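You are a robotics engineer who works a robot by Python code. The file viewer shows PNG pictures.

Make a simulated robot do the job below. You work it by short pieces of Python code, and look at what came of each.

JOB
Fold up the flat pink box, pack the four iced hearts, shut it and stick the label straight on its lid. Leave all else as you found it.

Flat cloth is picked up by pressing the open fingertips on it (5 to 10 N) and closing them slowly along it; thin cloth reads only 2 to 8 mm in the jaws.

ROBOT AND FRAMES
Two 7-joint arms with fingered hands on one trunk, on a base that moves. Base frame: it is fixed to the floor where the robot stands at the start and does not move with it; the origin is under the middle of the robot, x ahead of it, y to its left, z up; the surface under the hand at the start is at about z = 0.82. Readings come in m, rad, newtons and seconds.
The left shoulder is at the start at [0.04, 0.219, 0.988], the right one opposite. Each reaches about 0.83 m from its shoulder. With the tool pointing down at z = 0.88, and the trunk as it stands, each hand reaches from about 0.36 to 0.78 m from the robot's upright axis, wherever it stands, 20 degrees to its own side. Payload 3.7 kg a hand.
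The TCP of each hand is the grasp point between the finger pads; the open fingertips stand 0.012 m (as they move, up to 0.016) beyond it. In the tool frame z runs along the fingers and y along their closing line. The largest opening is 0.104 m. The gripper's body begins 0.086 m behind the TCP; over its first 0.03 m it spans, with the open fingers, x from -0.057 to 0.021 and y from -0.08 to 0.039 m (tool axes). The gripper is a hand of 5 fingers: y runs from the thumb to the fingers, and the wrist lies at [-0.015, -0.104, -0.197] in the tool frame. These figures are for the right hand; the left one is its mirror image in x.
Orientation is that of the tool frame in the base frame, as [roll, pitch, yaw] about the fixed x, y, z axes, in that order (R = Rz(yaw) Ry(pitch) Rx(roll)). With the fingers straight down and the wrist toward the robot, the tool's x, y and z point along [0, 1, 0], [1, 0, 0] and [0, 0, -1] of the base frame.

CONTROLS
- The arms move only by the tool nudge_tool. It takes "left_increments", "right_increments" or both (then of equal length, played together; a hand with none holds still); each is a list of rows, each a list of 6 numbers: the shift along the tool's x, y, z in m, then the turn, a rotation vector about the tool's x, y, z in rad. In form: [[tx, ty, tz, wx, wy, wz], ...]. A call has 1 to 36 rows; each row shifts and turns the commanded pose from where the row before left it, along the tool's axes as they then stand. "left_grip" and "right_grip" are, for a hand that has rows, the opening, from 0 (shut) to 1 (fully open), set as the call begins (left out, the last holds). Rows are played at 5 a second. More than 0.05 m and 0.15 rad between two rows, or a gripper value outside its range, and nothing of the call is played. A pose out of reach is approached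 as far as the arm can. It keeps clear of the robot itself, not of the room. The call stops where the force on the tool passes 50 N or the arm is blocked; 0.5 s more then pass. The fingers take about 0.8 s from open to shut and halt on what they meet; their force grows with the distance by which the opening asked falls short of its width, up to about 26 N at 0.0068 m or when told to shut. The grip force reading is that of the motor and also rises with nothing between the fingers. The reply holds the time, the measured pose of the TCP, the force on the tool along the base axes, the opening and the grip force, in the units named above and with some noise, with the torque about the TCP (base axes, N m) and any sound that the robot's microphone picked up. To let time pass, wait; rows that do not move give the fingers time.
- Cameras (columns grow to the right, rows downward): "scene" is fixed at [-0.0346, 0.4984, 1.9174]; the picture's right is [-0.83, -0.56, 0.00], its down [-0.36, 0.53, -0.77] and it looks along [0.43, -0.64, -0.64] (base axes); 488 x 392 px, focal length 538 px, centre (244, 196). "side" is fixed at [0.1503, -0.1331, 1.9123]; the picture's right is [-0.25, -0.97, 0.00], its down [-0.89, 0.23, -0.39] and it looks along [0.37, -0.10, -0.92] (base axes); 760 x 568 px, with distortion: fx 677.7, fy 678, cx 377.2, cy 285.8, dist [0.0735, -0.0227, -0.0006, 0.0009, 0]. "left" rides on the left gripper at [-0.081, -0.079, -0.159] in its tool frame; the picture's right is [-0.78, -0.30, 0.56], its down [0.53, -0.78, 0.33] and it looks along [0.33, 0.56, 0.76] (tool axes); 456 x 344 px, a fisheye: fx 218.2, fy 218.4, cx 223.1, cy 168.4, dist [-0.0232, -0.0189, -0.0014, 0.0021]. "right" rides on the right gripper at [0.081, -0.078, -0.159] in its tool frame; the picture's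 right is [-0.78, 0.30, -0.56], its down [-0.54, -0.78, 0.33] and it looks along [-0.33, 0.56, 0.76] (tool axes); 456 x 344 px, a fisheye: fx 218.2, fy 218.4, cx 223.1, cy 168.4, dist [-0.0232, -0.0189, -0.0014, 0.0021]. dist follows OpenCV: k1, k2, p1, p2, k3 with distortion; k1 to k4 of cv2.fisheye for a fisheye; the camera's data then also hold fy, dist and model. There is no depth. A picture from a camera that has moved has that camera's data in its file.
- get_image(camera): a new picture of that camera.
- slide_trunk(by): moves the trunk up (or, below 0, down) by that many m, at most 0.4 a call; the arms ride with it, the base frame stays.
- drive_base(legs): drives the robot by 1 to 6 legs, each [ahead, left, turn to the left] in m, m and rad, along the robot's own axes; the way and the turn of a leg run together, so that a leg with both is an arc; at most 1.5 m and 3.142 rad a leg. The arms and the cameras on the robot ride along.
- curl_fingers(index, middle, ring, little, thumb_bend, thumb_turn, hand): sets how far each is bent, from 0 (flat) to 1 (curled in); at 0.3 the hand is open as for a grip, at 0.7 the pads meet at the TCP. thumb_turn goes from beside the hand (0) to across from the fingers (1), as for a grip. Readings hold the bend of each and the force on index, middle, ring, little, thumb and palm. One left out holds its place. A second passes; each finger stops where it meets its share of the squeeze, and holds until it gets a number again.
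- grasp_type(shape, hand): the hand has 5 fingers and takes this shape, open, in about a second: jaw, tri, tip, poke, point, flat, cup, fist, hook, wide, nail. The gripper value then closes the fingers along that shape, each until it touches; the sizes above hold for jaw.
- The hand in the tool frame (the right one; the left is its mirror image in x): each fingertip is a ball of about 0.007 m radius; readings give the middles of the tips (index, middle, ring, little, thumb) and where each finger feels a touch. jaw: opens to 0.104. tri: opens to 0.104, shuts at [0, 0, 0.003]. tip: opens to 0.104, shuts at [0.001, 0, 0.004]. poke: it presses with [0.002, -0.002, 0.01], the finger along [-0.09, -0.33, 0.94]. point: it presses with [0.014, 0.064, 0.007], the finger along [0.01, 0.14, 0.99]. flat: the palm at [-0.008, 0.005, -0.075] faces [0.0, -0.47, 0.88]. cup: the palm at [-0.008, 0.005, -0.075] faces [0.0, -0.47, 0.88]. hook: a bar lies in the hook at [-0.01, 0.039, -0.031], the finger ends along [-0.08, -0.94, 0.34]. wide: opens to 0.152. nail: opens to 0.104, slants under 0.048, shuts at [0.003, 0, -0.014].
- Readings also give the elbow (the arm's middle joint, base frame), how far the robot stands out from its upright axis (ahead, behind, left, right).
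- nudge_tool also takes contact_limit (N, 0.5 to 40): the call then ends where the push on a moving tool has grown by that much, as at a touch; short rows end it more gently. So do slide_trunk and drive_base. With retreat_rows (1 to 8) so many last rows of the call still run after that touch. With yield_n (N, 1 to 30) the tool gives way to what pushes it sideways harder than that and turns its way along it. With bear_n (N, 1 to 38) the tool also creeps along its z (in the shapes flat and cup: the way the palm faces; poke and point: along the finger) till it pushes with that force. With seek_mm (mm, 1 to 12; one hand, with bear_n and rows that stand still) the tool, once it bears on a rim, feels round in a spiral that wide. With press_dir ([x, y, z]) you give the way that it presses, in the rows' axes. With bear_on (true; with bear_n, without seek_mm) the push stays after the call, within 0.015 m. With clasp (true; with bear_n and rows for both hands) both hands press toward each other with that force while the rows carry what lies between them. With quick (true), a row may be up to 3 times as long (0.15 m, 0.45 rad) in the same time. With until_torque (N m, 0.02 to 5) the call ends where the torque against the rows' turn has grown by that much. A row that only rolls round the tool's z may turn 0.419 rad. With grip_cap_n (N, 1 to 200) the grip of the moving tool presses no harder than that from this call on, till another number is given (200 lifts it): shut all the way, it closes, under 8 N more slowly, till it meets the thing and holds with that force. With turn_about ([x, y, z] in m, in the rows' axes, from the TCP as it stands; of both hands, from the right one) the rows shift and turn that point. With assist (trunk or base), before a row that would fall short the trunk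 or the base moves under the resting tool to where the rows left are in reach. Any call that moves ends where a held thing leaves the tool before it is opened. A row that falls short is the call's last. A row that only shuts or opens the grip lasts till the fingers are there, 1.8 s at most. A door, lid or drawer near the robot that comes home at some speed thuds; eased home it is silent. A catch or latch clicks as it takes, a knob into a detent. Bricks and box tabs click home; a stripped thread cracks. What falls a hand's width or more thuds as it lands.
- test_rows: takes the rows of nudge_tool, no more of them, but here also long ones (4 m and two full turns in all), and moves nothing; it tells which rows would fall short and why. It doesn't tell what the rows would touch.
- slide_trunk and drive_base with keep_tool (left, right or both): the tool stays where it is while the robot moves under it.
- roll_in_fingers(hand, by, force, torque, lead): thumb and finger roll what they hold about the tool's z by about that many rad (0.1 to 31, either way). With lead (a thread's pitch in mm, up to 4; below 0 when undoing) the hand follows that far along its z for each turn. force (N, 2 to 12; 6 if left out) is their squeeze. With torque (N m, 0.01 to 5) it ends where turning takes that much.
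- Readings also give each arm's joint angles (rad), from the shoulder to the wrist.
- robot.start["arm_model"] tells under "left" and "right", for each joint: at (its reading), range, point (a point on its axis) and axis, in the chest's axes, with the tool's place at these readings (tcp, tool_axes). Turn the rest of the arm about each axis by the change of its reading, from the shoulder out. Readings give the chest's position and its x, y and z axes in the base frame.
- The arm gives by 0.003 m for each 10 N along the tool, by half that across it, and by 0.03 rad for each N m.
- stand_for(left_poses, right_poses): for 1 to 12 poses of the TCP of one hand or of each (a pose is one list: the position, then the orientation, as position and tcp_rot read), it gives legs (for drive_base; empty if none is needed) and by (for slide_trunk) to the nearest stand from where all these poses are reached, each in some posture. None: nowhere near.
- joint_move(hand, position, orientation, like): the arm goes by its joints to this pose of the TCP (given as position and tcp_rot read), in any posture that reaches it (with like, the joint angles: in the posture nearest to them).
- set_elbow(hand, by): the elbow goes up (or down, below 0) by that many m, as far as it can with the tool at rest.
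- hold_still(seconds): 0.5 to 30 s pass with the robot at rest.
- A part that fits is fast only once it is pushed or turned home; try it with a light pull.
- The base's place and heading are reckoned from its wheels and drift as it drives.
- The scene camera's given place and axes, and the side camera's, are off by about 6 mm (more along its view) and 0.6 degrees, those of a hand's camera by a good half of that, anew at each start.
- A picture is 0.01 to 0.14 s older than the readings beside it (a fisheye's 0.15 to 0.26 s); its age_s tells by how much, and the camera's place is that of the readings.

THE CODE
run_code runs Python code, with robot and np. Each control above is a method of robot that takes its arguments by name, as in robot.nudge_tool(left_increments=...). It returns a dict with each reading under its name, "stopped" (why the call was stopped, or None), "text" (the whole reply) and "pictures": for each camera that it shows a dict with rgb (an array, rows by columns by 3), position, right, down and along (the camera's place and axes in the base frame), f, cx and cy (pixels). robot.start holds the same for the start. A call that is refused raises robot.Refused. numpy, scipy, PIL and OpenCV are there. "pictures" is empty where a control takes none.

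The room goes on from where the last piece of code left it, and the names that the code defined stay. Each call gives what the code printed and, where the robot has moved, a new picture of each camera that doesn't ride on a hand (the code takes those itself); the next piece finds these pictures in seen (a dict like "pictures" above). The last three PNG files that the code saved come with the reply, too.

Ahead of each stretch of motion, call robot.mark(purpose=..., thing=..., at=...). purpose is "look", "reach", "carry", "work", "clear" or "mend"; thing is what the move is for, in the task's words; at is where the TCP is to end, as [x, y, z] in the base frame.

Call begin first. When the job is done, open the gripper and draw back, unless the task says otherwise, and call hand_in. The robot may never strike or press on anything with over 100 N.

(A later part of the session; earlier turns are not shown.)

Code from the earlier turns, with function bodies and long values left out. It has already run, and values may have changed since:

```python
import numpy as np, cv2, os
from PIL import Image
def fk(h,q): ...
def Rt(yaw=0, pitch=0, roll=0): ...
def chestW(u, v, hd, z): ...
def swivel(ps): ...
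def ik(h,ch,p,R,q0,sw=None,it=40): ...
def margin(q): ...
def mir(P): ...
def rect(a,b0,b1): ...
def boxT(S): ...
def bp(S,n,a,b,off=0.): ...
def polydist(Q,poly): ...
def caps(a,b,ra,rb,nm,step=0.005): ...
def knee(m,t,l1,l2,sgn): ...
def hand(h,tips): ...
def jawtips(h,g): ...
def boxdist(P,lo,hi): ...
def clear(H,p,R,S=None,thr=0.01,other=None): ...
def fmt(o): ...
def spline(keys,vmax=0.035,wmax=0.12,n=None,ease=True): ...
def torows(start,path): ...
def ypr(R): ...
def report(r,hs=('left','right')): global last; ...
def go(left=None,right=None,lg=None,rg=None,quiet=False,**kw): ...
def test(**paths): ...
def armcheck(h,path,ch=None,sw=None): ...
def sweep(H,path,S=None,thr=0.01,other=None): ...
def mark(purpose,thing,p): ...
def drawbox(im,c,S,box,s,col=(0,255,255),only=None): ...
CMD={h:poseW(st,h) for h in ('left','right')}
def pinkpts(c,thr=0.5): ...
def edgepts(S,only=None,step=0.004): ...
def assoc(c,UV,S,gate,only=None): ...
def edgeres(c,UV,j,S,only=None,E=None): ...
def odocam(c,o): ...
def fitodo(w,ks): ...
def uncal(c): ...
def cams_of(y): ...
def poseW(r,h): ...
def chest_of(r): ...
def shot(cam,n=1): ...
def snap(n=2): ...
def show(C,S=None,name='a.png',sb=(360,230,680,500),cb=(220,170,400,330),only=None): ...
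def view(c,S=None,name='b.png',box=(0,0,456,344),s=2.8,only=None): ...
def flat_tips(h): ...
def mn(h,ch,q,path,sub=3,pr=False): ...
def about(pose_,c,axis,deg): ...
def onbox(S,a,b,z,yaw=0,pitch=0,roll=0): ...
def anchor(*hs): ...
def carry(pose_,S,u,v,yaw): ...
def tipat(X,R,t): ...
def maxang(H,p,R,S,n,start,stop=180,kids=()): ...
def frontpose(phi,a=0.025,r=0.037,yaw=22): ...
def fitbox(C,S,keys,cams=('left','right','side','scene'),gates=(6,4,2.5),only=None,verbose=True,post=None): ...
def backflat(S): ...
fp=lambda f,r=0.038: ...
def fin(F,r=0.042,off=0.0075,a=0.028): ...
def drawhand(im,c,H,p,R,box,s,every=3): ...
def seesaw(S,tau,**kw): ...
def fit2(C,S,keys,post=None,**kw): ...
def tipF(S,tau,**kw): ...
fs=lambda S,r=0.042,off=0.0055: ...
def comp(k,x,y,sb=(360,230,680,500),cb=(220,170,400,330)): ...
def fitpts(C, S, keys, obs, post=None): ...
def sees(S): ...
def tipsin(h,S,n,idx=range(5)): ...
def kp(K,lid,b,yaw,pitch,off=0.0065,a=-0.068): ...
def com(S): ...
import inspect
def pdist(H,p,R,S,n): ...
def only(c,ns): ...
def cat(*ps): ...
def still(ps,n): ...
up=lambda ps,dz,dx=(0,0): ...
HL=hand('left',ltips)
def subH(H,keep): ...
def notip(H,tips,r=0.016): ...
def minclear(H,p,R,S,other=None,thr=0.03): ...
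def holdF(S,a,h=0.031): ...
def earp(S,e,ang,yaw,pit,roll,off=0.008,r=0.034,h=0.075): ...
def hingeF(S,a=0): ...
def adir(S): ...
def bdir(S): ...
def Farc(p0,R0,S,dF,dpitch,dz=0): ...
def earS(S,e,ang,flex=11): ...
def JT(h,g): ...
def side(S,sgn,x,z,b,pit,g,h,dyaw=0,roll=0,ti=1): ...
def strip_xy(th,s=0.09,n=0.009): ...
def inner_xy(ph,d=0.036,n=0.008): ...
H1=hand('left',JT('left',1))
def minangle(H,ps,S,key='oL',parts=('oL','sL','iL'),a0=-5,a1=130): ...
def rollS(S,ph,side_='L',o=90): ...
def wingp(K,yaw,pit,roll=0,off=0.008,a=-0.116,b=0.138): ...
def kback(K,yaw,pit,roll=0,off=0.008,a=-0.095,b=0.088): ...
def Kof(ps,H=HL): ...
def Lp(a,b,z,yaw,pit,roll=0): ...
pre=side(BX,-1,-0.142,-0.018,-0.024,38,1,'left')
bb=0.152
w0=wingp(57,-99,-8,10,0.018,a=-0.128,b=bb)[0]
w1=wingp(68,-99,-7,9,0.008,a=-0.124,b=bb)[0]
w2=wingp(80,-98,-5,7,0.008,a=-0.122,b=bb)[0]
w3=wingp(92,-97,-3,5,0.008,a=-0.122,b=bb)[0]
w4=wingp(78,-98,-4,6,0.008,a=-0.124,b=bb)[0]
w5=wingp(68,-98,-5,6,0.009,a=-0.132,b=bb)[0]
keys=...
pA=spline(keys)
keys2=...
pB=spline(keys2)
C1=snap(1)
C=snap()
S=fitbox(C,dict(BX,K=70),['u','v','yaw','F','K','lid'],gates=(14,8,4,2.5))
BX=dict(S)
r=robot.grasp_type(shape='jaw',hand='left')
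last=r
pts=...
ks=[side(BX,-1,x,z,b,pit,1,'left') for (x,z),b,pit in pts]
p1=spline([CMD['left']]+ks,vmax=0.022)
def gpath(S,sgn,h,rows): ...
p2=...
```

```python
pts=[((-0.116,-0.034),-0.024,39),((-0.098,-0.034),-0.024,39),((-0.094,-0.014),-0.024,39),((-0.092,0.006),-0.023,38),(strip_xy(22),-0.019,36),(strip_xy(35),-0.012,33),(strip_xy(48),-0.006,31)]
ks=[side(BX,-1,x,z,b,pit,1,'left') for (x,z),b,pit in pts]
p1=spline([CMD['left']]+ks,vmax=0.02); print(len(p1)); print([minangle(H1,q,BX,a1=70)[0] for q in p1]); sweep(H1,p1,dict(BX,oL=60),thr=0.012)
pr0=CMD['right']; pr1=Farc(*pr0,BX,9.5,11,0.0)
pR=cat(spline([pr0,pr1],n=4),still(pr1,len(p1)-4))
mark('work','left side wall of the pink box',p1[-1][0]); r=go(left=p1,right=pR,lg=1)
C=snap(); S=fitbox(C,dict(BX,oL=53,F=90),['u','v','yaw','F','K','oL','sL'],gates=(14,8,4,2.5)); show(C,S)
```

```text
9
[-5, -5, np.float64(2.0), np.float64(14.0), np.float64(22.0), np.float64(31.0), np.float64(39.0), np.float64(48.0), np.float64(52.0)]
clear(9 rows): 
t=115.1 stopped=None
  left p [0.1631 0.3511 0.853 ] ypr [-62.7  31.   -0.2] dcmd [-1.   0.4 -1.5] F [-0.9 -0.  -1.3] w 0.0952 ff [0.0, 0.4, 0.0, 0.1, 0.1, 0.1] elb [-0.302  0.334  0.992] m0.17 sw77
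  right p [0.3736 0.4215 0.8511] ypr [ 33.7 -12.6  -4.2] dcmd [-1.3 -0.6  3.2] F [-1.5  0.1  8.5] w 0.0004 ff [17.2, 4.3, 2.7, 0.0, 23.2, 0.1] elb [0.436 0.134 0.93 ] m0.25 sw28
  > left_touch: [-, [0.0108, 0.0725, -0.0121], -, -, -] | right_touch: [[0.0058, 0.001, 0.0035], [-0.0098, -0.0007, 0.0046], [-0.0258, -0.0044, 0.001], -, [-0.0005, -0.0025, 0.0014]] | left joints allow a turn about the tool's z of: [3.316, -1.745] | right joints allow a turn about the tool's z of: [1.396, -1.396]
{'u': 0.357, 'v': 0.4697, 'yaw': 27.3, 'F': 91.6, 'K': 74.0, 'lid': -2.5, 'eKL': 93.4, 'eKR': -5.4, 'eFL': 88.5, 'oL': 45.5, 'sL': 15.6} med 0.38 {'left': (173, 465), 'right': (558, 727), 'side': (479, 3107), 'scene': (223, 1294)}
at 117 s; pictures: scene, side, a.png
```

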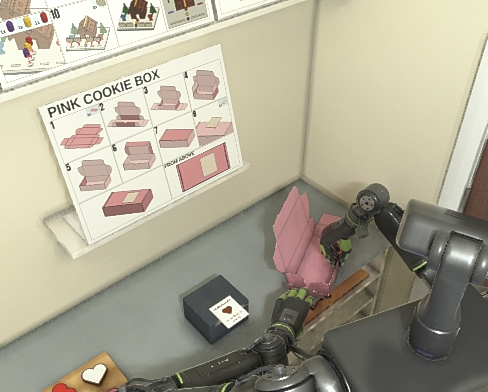

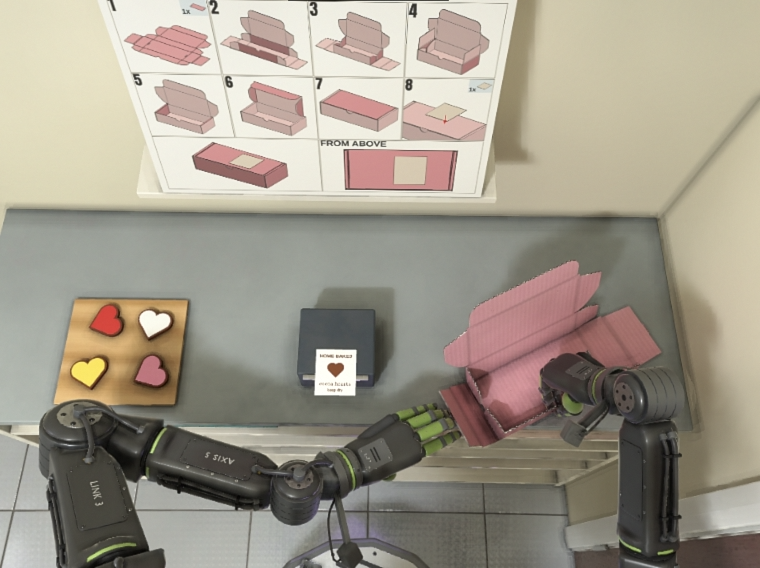

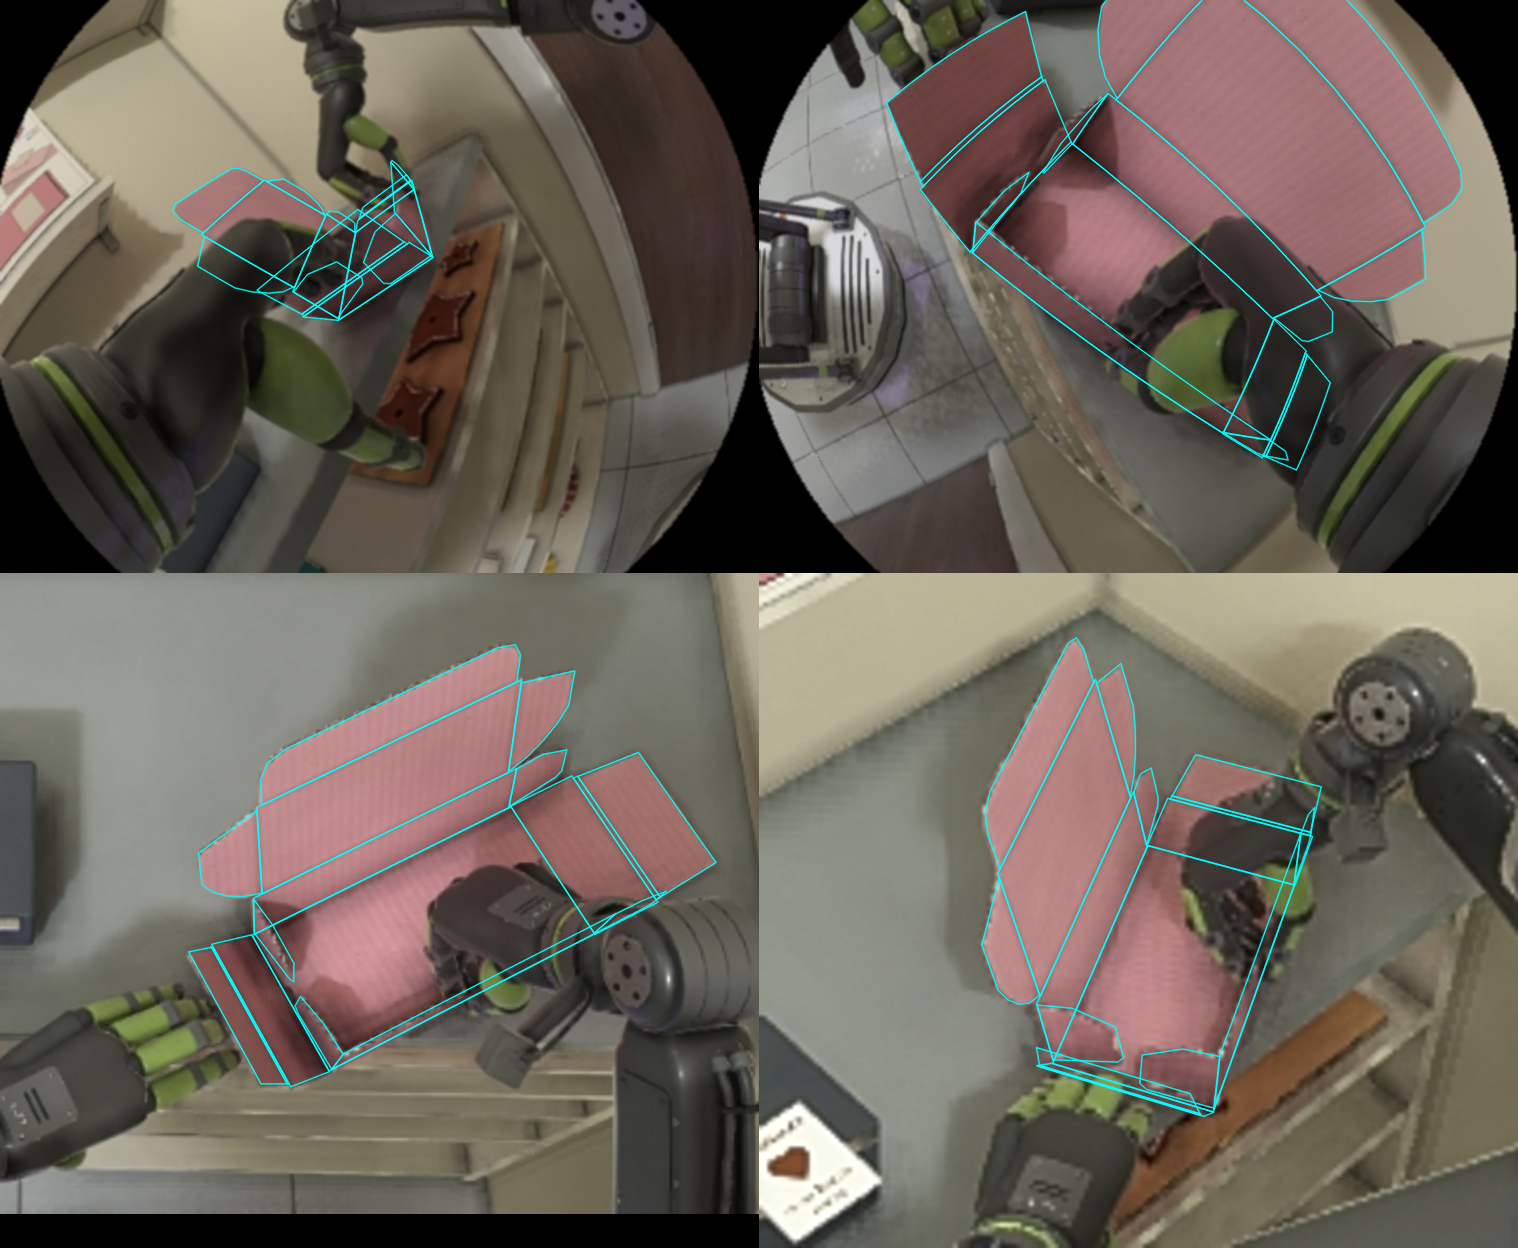

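```python
BX=dict(S,F=90.5); HJ0=hand('right',np.array(last['right_fingertips'])); hp=poseW(last,'right'); print(last['left_fingertips'])
G=0.30; H30=hand('left',JT('left',G))
p2=gpath(BX,-1,'left',[(strip_xy(54),-0.004,30,0.85),(strip_xy(62),-0.002,29,0.6),(strip_xy(70),0.0,28,0.36),(strip_xy(78),0.002,27,G),(strip_xy(87),0.003,26,G)])
SR=dict(BX,eKL=90,eFL=90)
rows=[(inner_xy(ph),0.004,pit,G) for ph,pit in ((15,25),(38,24),(60,22),(80,19),(98,16),(112,13),(120,11))]
p3=gpath(BX,-1,'left',rows)
for ph,ps in zip((15,38,60,80,98,112,120),p3):
    Rb,tb=boxT(BX)['base']; th_=Rb.T@(ps[0]+ps[1]@JT('left',G)[4]-tb)
    print(ph,ps[0].round(3),'thumb x,z',round(th_[0]+0.1055,3),round(th_[2],3),fmt(clear(H30,*ps,rollS(SR,ph),thr=0.008,other=(HJ0,*hp))))
print([round(np.linalg.norm(a[0]-b[0]),3) for a,b in zip([CMD['left']]+p2+p3,p2+p3)])
```

```text
[[-0.0066, 0.0579, 0.0031], [0.0105, 0.0588, 0.004], [0.0271, 0.0596, 0.0001], [0.0425, 0.0551, -0.0185], [0.0008, -0.0601, 0.0008]]
15 [0.25  0.407 0.905] thumb x,z -0.038 0.072 iL/index:-1 iL/middle:-4 iL/ring:-1
38 [0.263 0.413 0.901] thumb x,z -0.024 0.069 iL/index:-1 iL/middle:-2 iL/ring:1
60 [0.273 0.418 0.894] thumb x,z -0.013 0.062 iL/index:-1 iL/middle:-2 iL/ring:2
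80 [0.279 0.422 0.884] thumb x,z -0.007 0.053 iL/index:-1 iL/middle:-1 iL/ring:3 iL/thumb:2 oL/thumb:-1 other/index:7 other/index1:7 other/middle:1 other/middle1:1 sL/thumb:-1
98 [0.282 0.423 0.873] thumb x,z -0.005 0.044 eFL/thumb:3 iL/index:-1 iL/middle:-1 iL/ring:3 iL/thumb:4 oL/thumb:-3 other/index:3 other/index1:3 other/middle:-3 other/middle1:-3 sL/thumb:0
112 [0.281 0.423 0.866] thumb x,z -0.005 0.037 eFL/thumb:0 iL/index:-1 iL/middle:-1 iL/ring:3 iL/thumb:8 oL/thumb:-2 other/index:2 other/index1:2 other/middle:-4 other/middle1:-4 sL/thumb:4
120 [0.28  0.422 0.861] thumb x,z -0.007 0.034 eFL/thumb:1 iL/index:-1 iL/middle:-1 iL/ring:3 oL/thumb:-1 other/index:2 other/index1:2 other/middle:-3 other/middle1:-3 sL/thumb:7
[np.float64(0.018), np.float64(0.026), np.float64(0.025), np.float64(0.016), np.float64(0.014), np.float64(0.017), np.float64(0.015), np.float64(0.014), np.float64(0.012), np.float64(0.011), np.float64(0.008), np.float64(0.004)]
at 117 s; pictures: none, as the robot has not moved
```

```python
G=0.26; H30=hand('left',JT('left',G)); dd=0.031
PH=((15,27),(38,27),(60,27),(80,26),(98,23),(112,20),(122,17))
rows=[(inner_xy(ph,dd),0.008,pit,G) for ph,pit in PH]
p3=gpath(BX,-1,'left',rows)
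for (ph,_),ps in zip(PH,p3):
    Rb,tb=boxT(BX)['base']; th_=Rb.T@(ps[0]+ps[1]@JT('left',G)[4]-tb)
    print(ph,ps[0].round(3),'thumb x,z',round(th_[0]+0.1055,3),round(th_[2],3),fmt(clear(H30,*ps,rollS(SR,ph),thr=0.012,other=(HJ0,*hp))))
p2=gpath(BX,-1,'left',[(strip_xy(54,0.089),-0.004,30,0.85),(strip_xy(62,0.088),-0.001,29,0.6),(strip_xy(70,0.087),0.002,28,0.34),(strip_xy(78,0.086),0.005,27,G),(strip_xy(87,0.085),0.007,27,G)])
test(left=p2+p3)
```

```text
15 [0.249 0.411 0.9  ] thumb x,z -0.035 0.068 iL/index:-1 iL/index1:11 iL/little:9 iL/middle:-5 iL/middle1:12 iL/ring:-1
38 [0.26  0.416 0.897] thumb x,z -0.023 0.065 iL/index:-2 iL/middle:-2 iL/ring:1
60 [0.269 0.421 0.89 ] thumb x,z -0.012 0.057 iL/index:-1 iL/middle:-2 iL/ring:2 iL/thumb:7 oL/thumb:6 sL/thumb:6
80 [0.275 0.424 0.881] thumb x,z -0.006 0.049 eFL/thumb:9 iL/index:-1 iL/middle:-1 iL/ring:3 iL/thumb:2 oL/thumb:-2 other/middle:11 other/middle1:11 sL/thumb:-1
98 [0.277 0.425 0.872] thumb x,z -0.004 0.041 eFL/thumb:2 eKL/thumb:10 iL/index:-1 iL/middle:-1 iL/ring:3 iL/thumb:6 oL/thumb:-4 other/index:11 other/index1:11 other/middle:6 other/middle1:6 sL/thumb:2
112 [0.277 0.425 0.865] thumb x,z -0.005 0.035 eFL/thumb:-1 eKL/thumb:9 iL/index:-1 iL/middle:-1 iL/ring:3 iL/thumb:10 oL/thumb:-3 other/index:9 other/index1:9 other/middle:5 other/middle1:5 sL/thumb:6
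122 [0.276 0.425 0.861] thumb x,z -0.006 0.031 eFL/thumb:1 eKL/thumb:9 iL/index:-1 iL/middle:-1 iL/ring:3 oL/thumb:-1 other/index:9 other/index1:9 other/middle:5 other/middle1:5 sL/thumb:9
test: every row is in reach
left fingertips at the last pose, as now bent (base frame): [[0.35, -0.429, 0.875], [0.367, -0.426, 0.874], [0.382, -0.422, 0.878], [0.396, -0.41, 0.895], [0.331, -0.318, 0.843]]
at 119 s; pictures: scene, side
```

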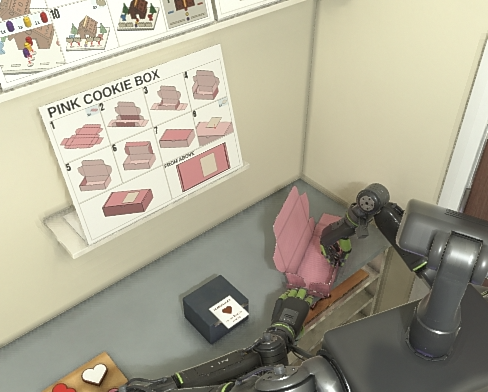

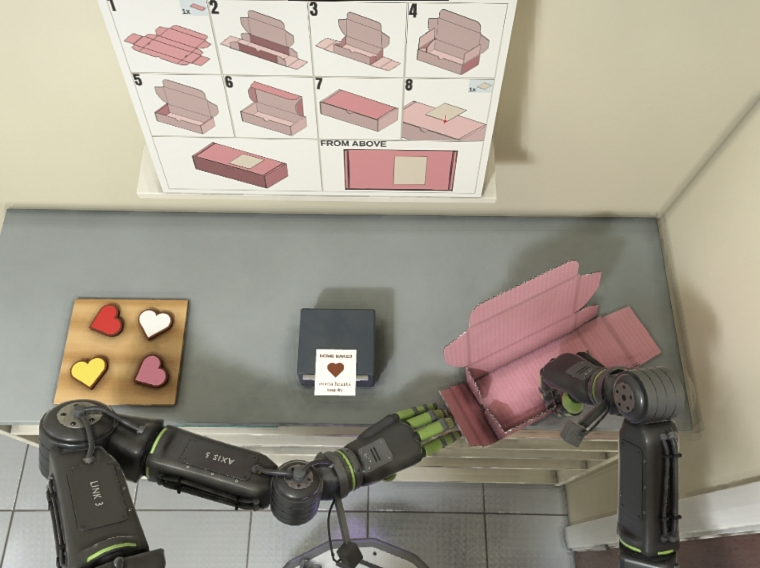

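```python
C=snap(3); S=fitbox(C,dict(BX,oL=45.5,sL=15),['u','v','yaw','F','K','oL','sL','eFL','eKL'],gates=(4,2.5,1.5)); tipsin('right',dict(S,F=90),'F')
view(C['side'],S,'a.png',(420,330,600,460),7); view(C['right'],S,'b.png',(60,0,300,260),4.5)
```

```text
{'u': 0.3574, 'v': 0.4696, 'yaw': 27.3, 'F': 91.7, 'K': 74.0, 'lid': -2.5, 'eKL': 93.4, 'eKR': -5.4, 'eFL': 88.5, 'oL': 45.8, 'sL': 14.9} med 0.29 {'left': (157, 490), 'right': (353, 664), 'side': (290, 3132), 'scene': (211, 1317)}
right 0 [0.3674 0.4205 0.8476] in F [-0.0136 -0.0786  0.0033]
right 1 [0.3807 0.4294 0.8467] in F [ 0.0022 -0.0776  0.0051]
right 2 [0.3957 0.4382 0.8492] in F [ 0.0196 -0.0801  0.006 ]
right 3 [0.4065 0.4495 0.8595] in F [ 0.0344 -0.0905  0.0112]
right 4 [0.3775 0.4148 0.85  ] in F [-0.0073 -0.0809 -0.0064]
at 124 s; pictures: a.png, b.png
```

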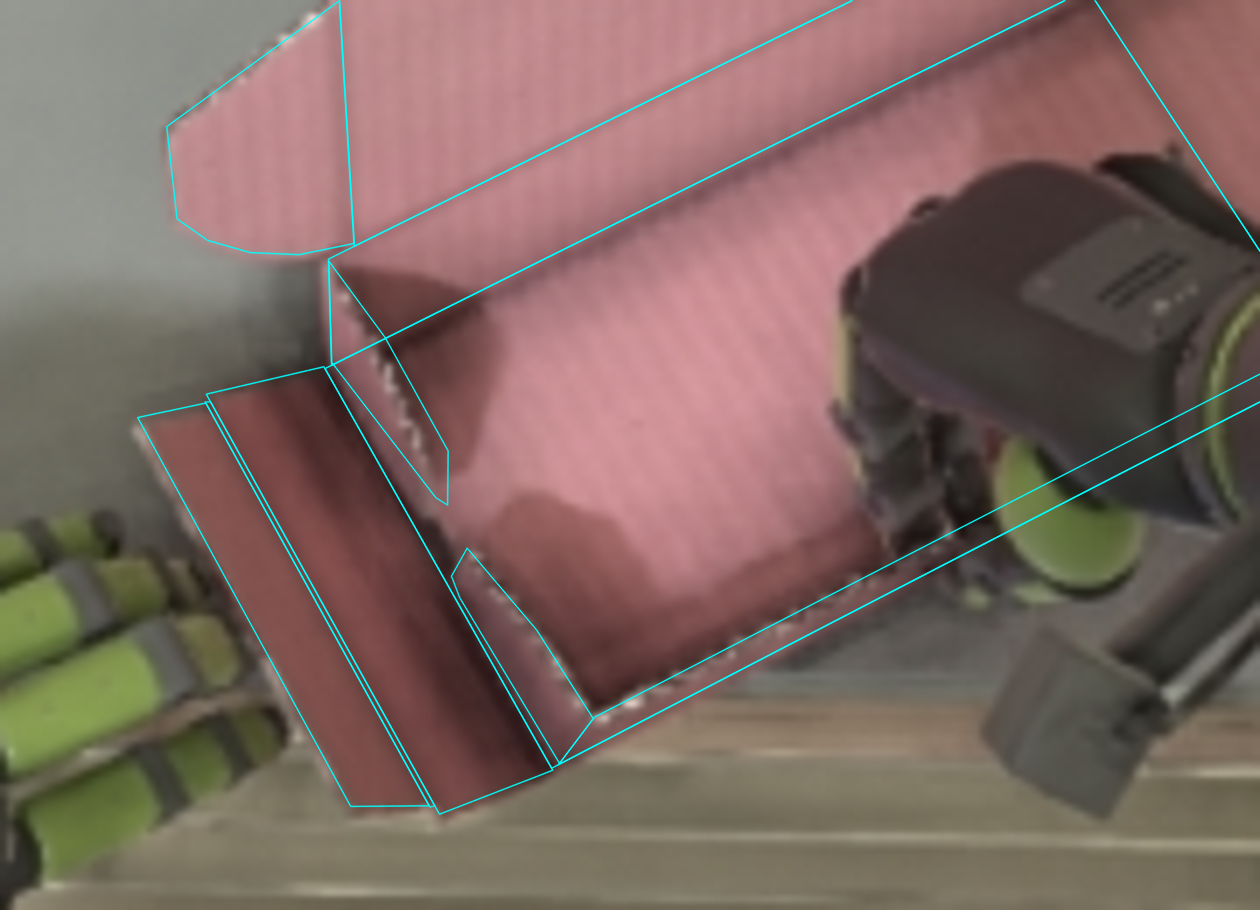

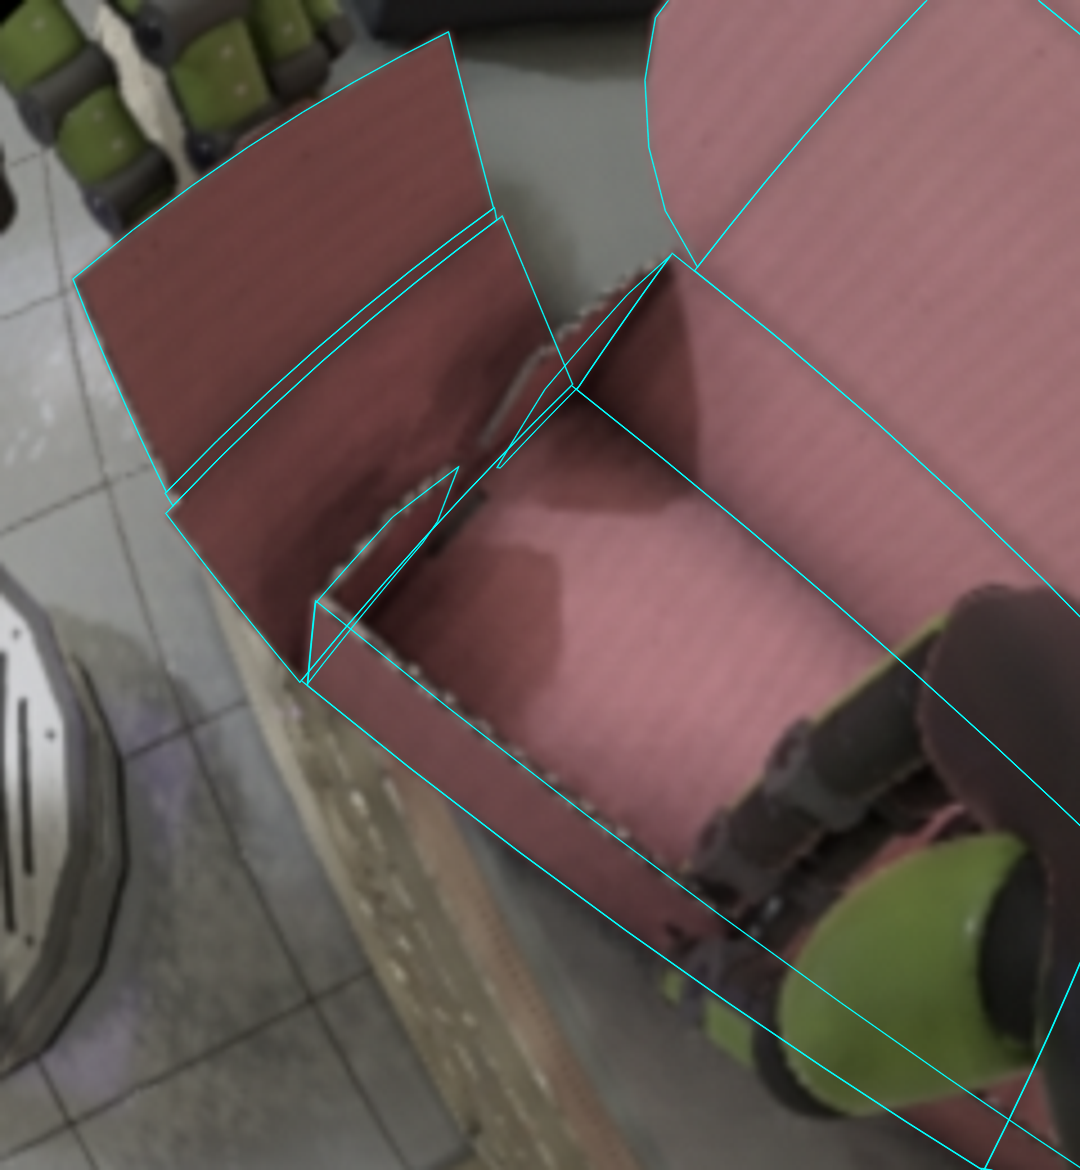

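```python
G=0.29; dd=0.031
PH=((15,27),(38,27),(60,27),(80,26),(98,23),(112,20),(122,17))
p3=gpath(BX,-1,'left',[(inner_xy(ph,dd),0.008,pit,G) for ph,pit in PH])
p2=gpath(BX,-1,'left',[(strip_xy(54,0.089),-0.004,30,0.85),(strip_xy(62,0.088),-0.001,29,0.6),(strip_xy(70,0.087),0.002,28,0.34),(strip_xy(78,0.086),0.005,27,G),(strip_xy(87,0.085),0.007,27,G)])
pr0=CMD['right']; pr1=Farc(*pr0,BX,-2,-2.5,0.0)
pR=cat(spline([pr0,pr1],n=2),still(pr1,len(p2+p3)-2))
mark('work','left side wall of the pink box',p3[-1][0]); r=go(left=p2+p3,right=pR,lg=G)
C=snap(1); S=fitbox(C,rollS(dict(BX,F=89),122),['u','v','yaw','F','K','oL','sL','iL'],gates=(6,4,2.5)); show(C,S)
Image.fromarray(C['left']['rgb'][60:240,130:370]).resize((1200,900),Image.BICUBIC).save('b.png')
Image.fromarray(C['right']['rgb'][0:180,80:320]).resize((1200,900),Image.BICUBIC).save('c.png')
```

```text
t=127.0 stopped=None
  left p [0.2744 0.4238 0.8607] ypr [-62.7  17.1  -0.4] dcmd [-0.5 -0.2  0.3] F [1.3 0.7 0.8] w 0.0284 ff [0.9, 0.8, 0.0, 0.0, 0.2, 0.0] elb [-0.166  0.409  1.044] m0.62 sw82
  right p [0.3756 0.4215 0.8495] ypr [ 33.7 -10.2  -3.8] dcmd [0.2 0.2 1.5] F [-1.3  0.5  8.3] w 0.0004 ff [16.3, 5.0, 1.8, 0.0, 22.0, 0.0] elb [0.44  0.126 0.924] m0.27 sw28
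  > left_touch: [[-0.0061, 0.0173, 0.0091], [0.011, 0.0224, 0.0123], -, -, -] | right_touch: [[0.0066, 0.0002, 0.0039], [-0.0099, -0.0015, 0.0047], [-0.027, -0.0044, 0.0013], -, [0.0001, -0.0033, 0.0008]] | left joints allow a turn about the tool's z of: [0.524, -2.269] | right joints allow a turn about the tool's z of: [1.92, -1.571]
{'u': 0.3581, 'v': 0.468, 'yaw': 27.5, 'F': 89.6, 'K': 73.1, 'lid': -2.5, 'eKL': 93.4, 'eKR': -5.4, 'eFL': 88.5, 'oL': -455.9, 'sL': 61.0, 'iL': 61.0} med 0.28 {'left': (310, 445), 'right': (274, 448), 'side': (430, 3110), 'scene': (199, 1412)}
at 127 s; pictures: scene, side, a.png, b.png, c.png
```

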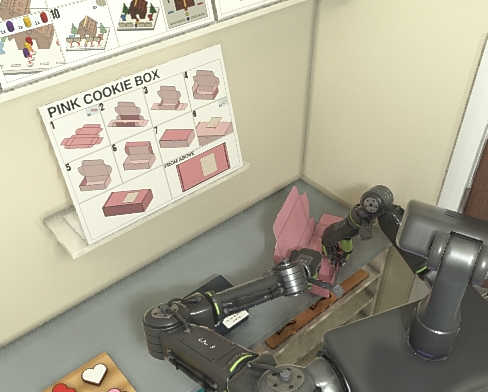

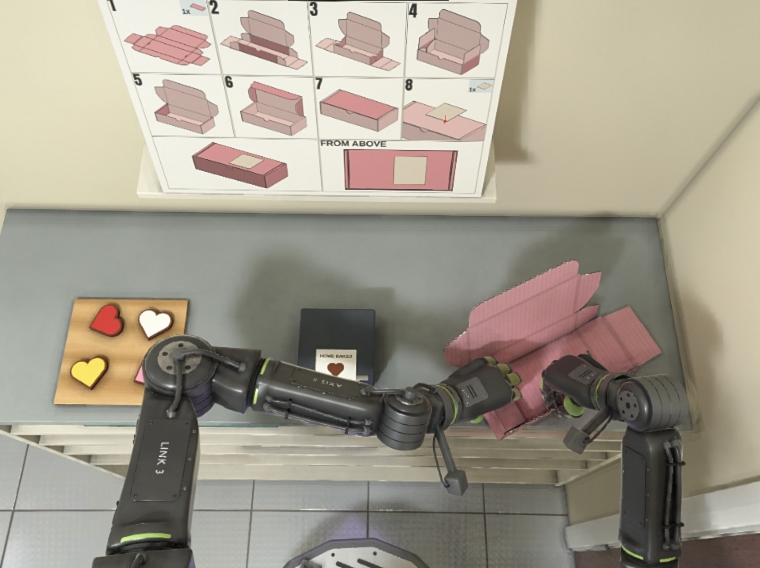

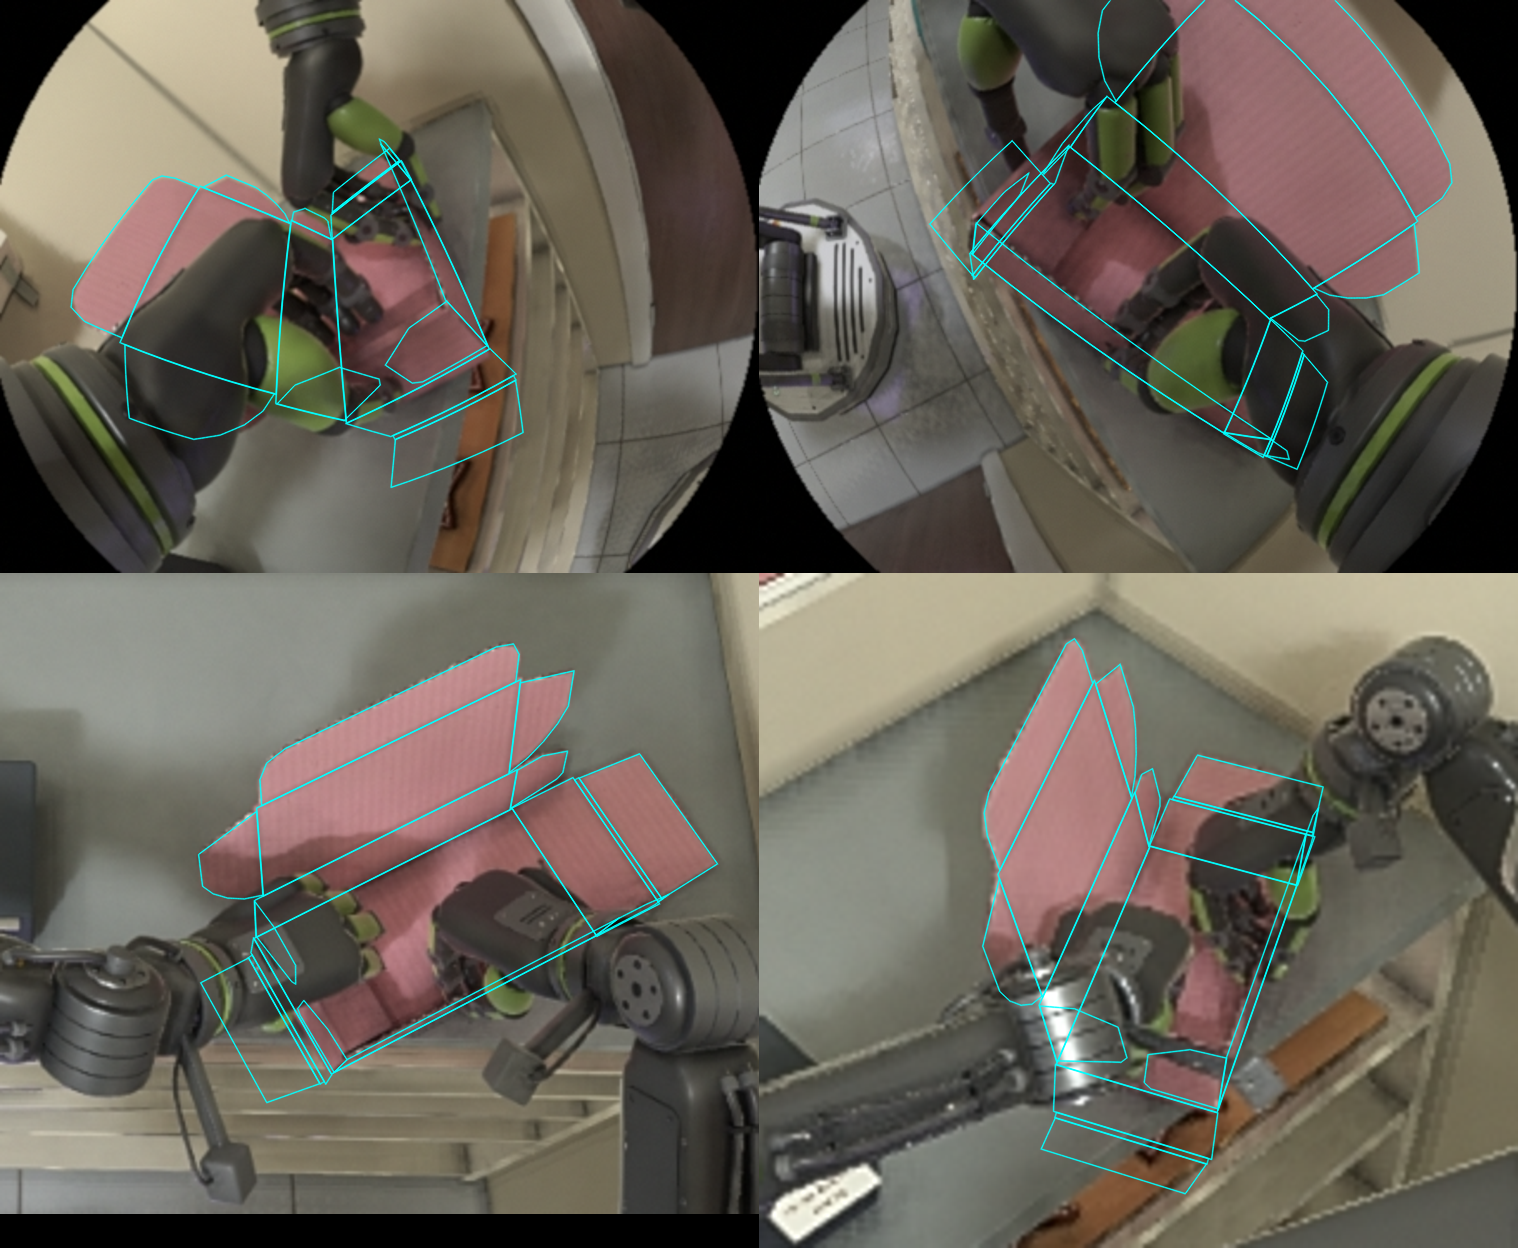

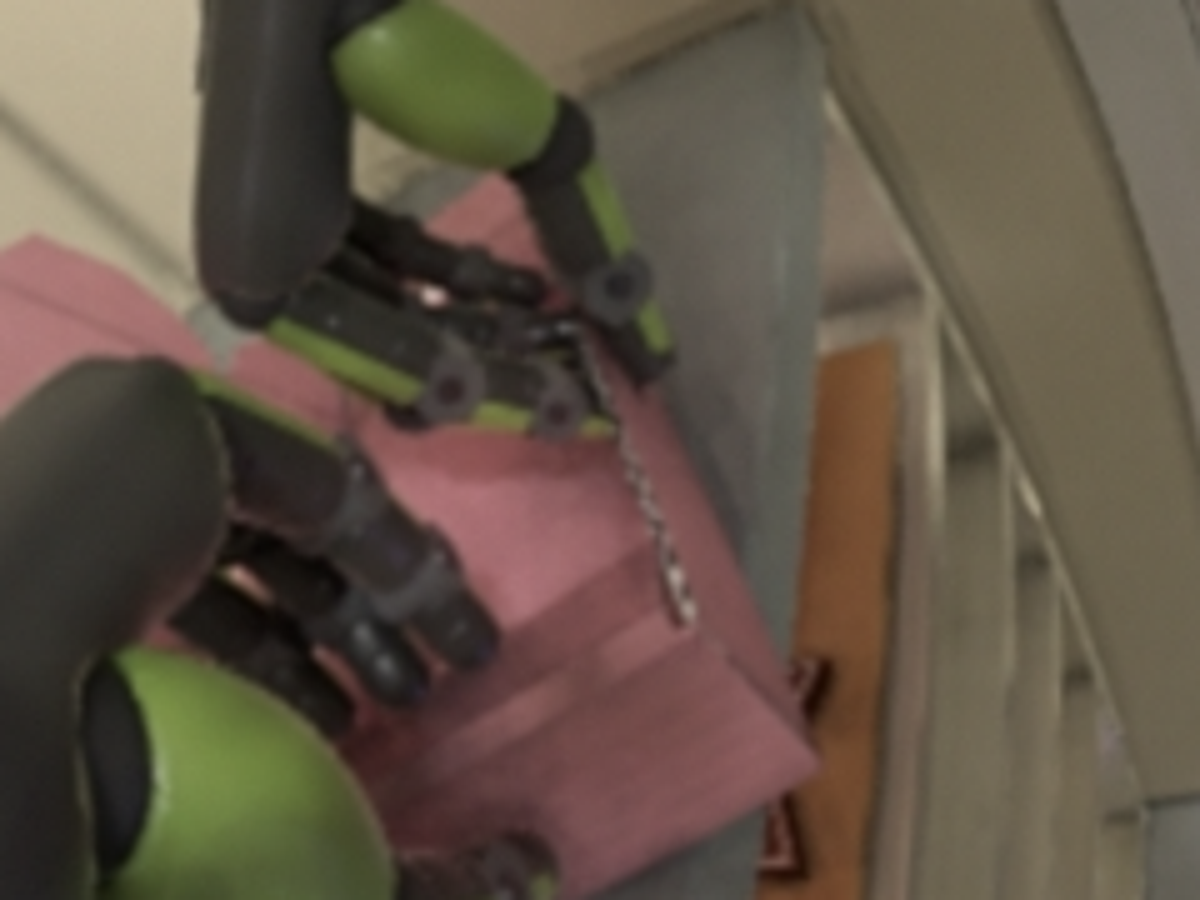

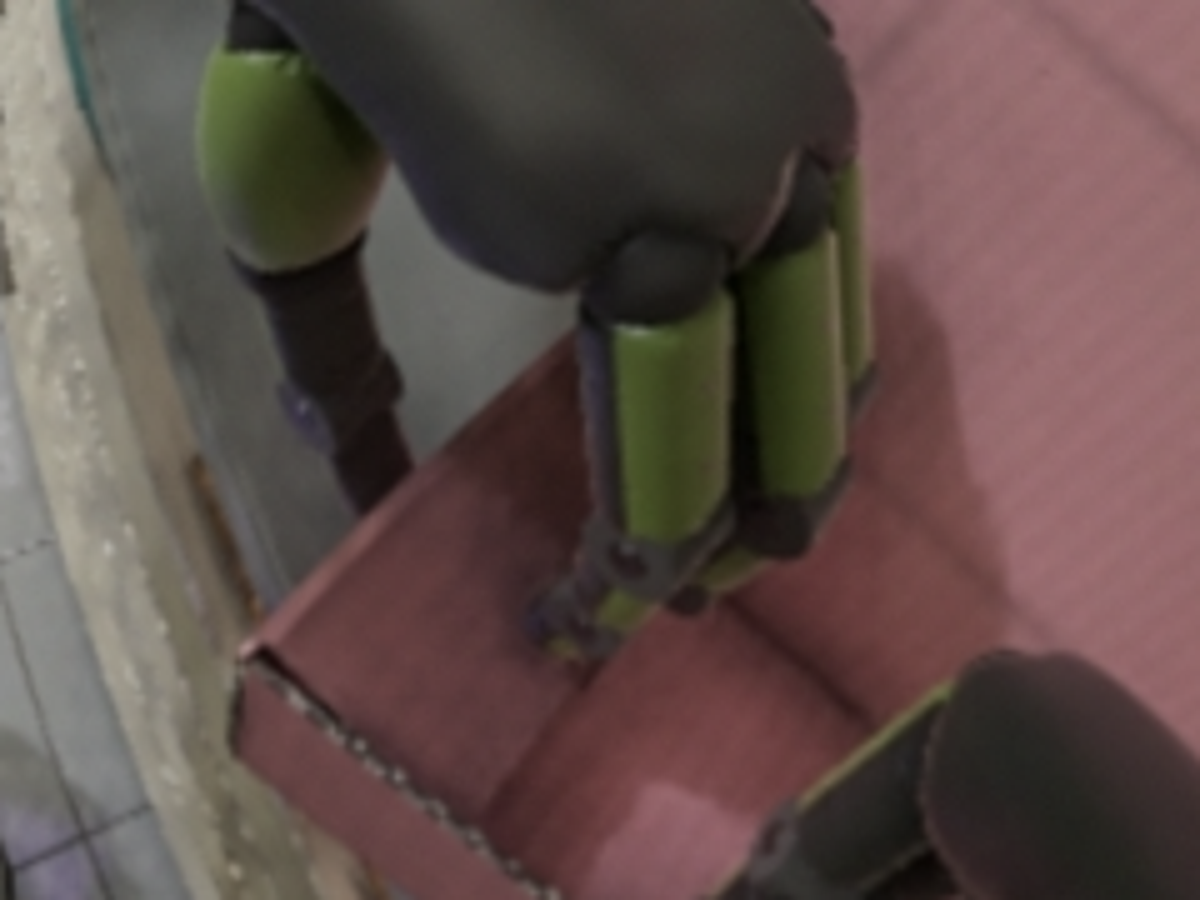

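```python
def pinchpose(S,sgn,ph,pit,b,h,d=0.031,dyaw=0):
    x,z=inner_xy(ph,d); gap=(x+0.008)/np.cos(np.radians(pit))-0.015; g=max(gap,0)/0.104
    return side(S,sgn,x,z,b,pit,g,h,dyaw=dyaw),g
BX=dict(BX,u=0.3577,v=0.469,yaw=27.4,F=89.5,K=73)
ks=[pinchpose(BX,-1,ph,pit,0.008,'left',dyaw=dy) for ph,pit,dy in ((140,12,-1),(160,7,-2),(180,3,-3))]
print([(k[0][0].round(4),round(k[1],2)) for k in ks], CMD['left'][0])
pL=spline([CMD['left']]+[k[0] for k in ks],n=5); pL=pL+still(pL[-1],2)
mark('work','left side wall of the pink box',pL[-1][0]); r=go(left=pL,lg=0,grip_cap_n=8)
print(r['left_grasp_force'],r['left_fingertips'],[l for l in r['text'].split('\n') if 'sound' in l.lower() or 'click' in l.lower()])
C=snap(1); S=fitbox(C,rollS(BX,180),['u','v','yaw','F','K'],gates=(6,4,2.5)); show(C,S)
Image.fromarray(C['left']['rgb'][60:240,130:370]).resize((1200,900),Image.BICUBIC).save('b.png')
Image.fromarray(C['right']['rgb'][0:180,80:320]).resize((1200,900),Image.BICUBIC).save('c.png')
```

```text
[(array([0.2744, 0.4228, 0.8539]), np.float64(0.23)), (array([0.271 , 0.4213, 0.8481]), np.float64(0.15)), (array([0.2667, 0.419 , 0.8445]), np.float64(0.05))] [0.2749 0.424  0.8604]
t=128.4 stopped=None
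  left p [0.2723 0.4213 0.8569] ypr [-65.9   4.9  -0.4] dcmd [ 5.6  2.2 12.4] F [ 6.   3.8 17.6] w 0.0277 ff [6.2, 9.6, 4.7, 0.0, 1.9, 0.0] elb [-0.139  0.422  1.079] m0.73 sw87
  right p [0.3757 0.4211 0.8496] ypr [ 33.7 -10.1  -3.8] dcmd [ 0.4 -0.1  1.6] F [-1.3  1.4  8.6] w 0.0004 ff [16.7, 5.3, 2.0, 0.0, 22.2, 0.0] elb [0.44  0.126 0.924] m0.28 sw28
  > left_touch: [[-0.0075, 0.0203, 0.008], [0.006, 0.0226, 0.011], [0.0296, 0.0183, 0.0071], -, [0.0004, -0.0096, 0.0025]] | right_touch: [[0.006, -0.0007, 0.0045], [-0.0103, -0.0007, 0.0049], [-0.0264, -0.0044, 0.0005], -, [-0.0006, -0.0026, 0.0012]] | left joints allow a turn about the tool's z of: [2.443, -2.443]
4.9 [[-0.0064, 0.0227, 0.0032], [0.0106, 0.0236, 0.0031], [0.0267, 0.0187, 0.0001], [0.0436, 0.0194, -0.0119], [-0.0005, -0.0177, 0.0032]] []
{'u': 0.3574, 'v': 0.4686, 'yaw': 27.4, 'F': 89.9, 'K': 73.5, 'lid': -2.5, 'eKL': 93.4, 'eKR': -5.4, 'eFL': 88.5, 'oL': 90.0, 'sL': 90.0, 'iL': 90.0} med 0.38 {'left': (258, 496), 'right': (350, 512), 'side': (425, 3090), 'scene': (205, 1396)}
at 128 s; pictures: scene, side, a.png, b.png, c.png
```

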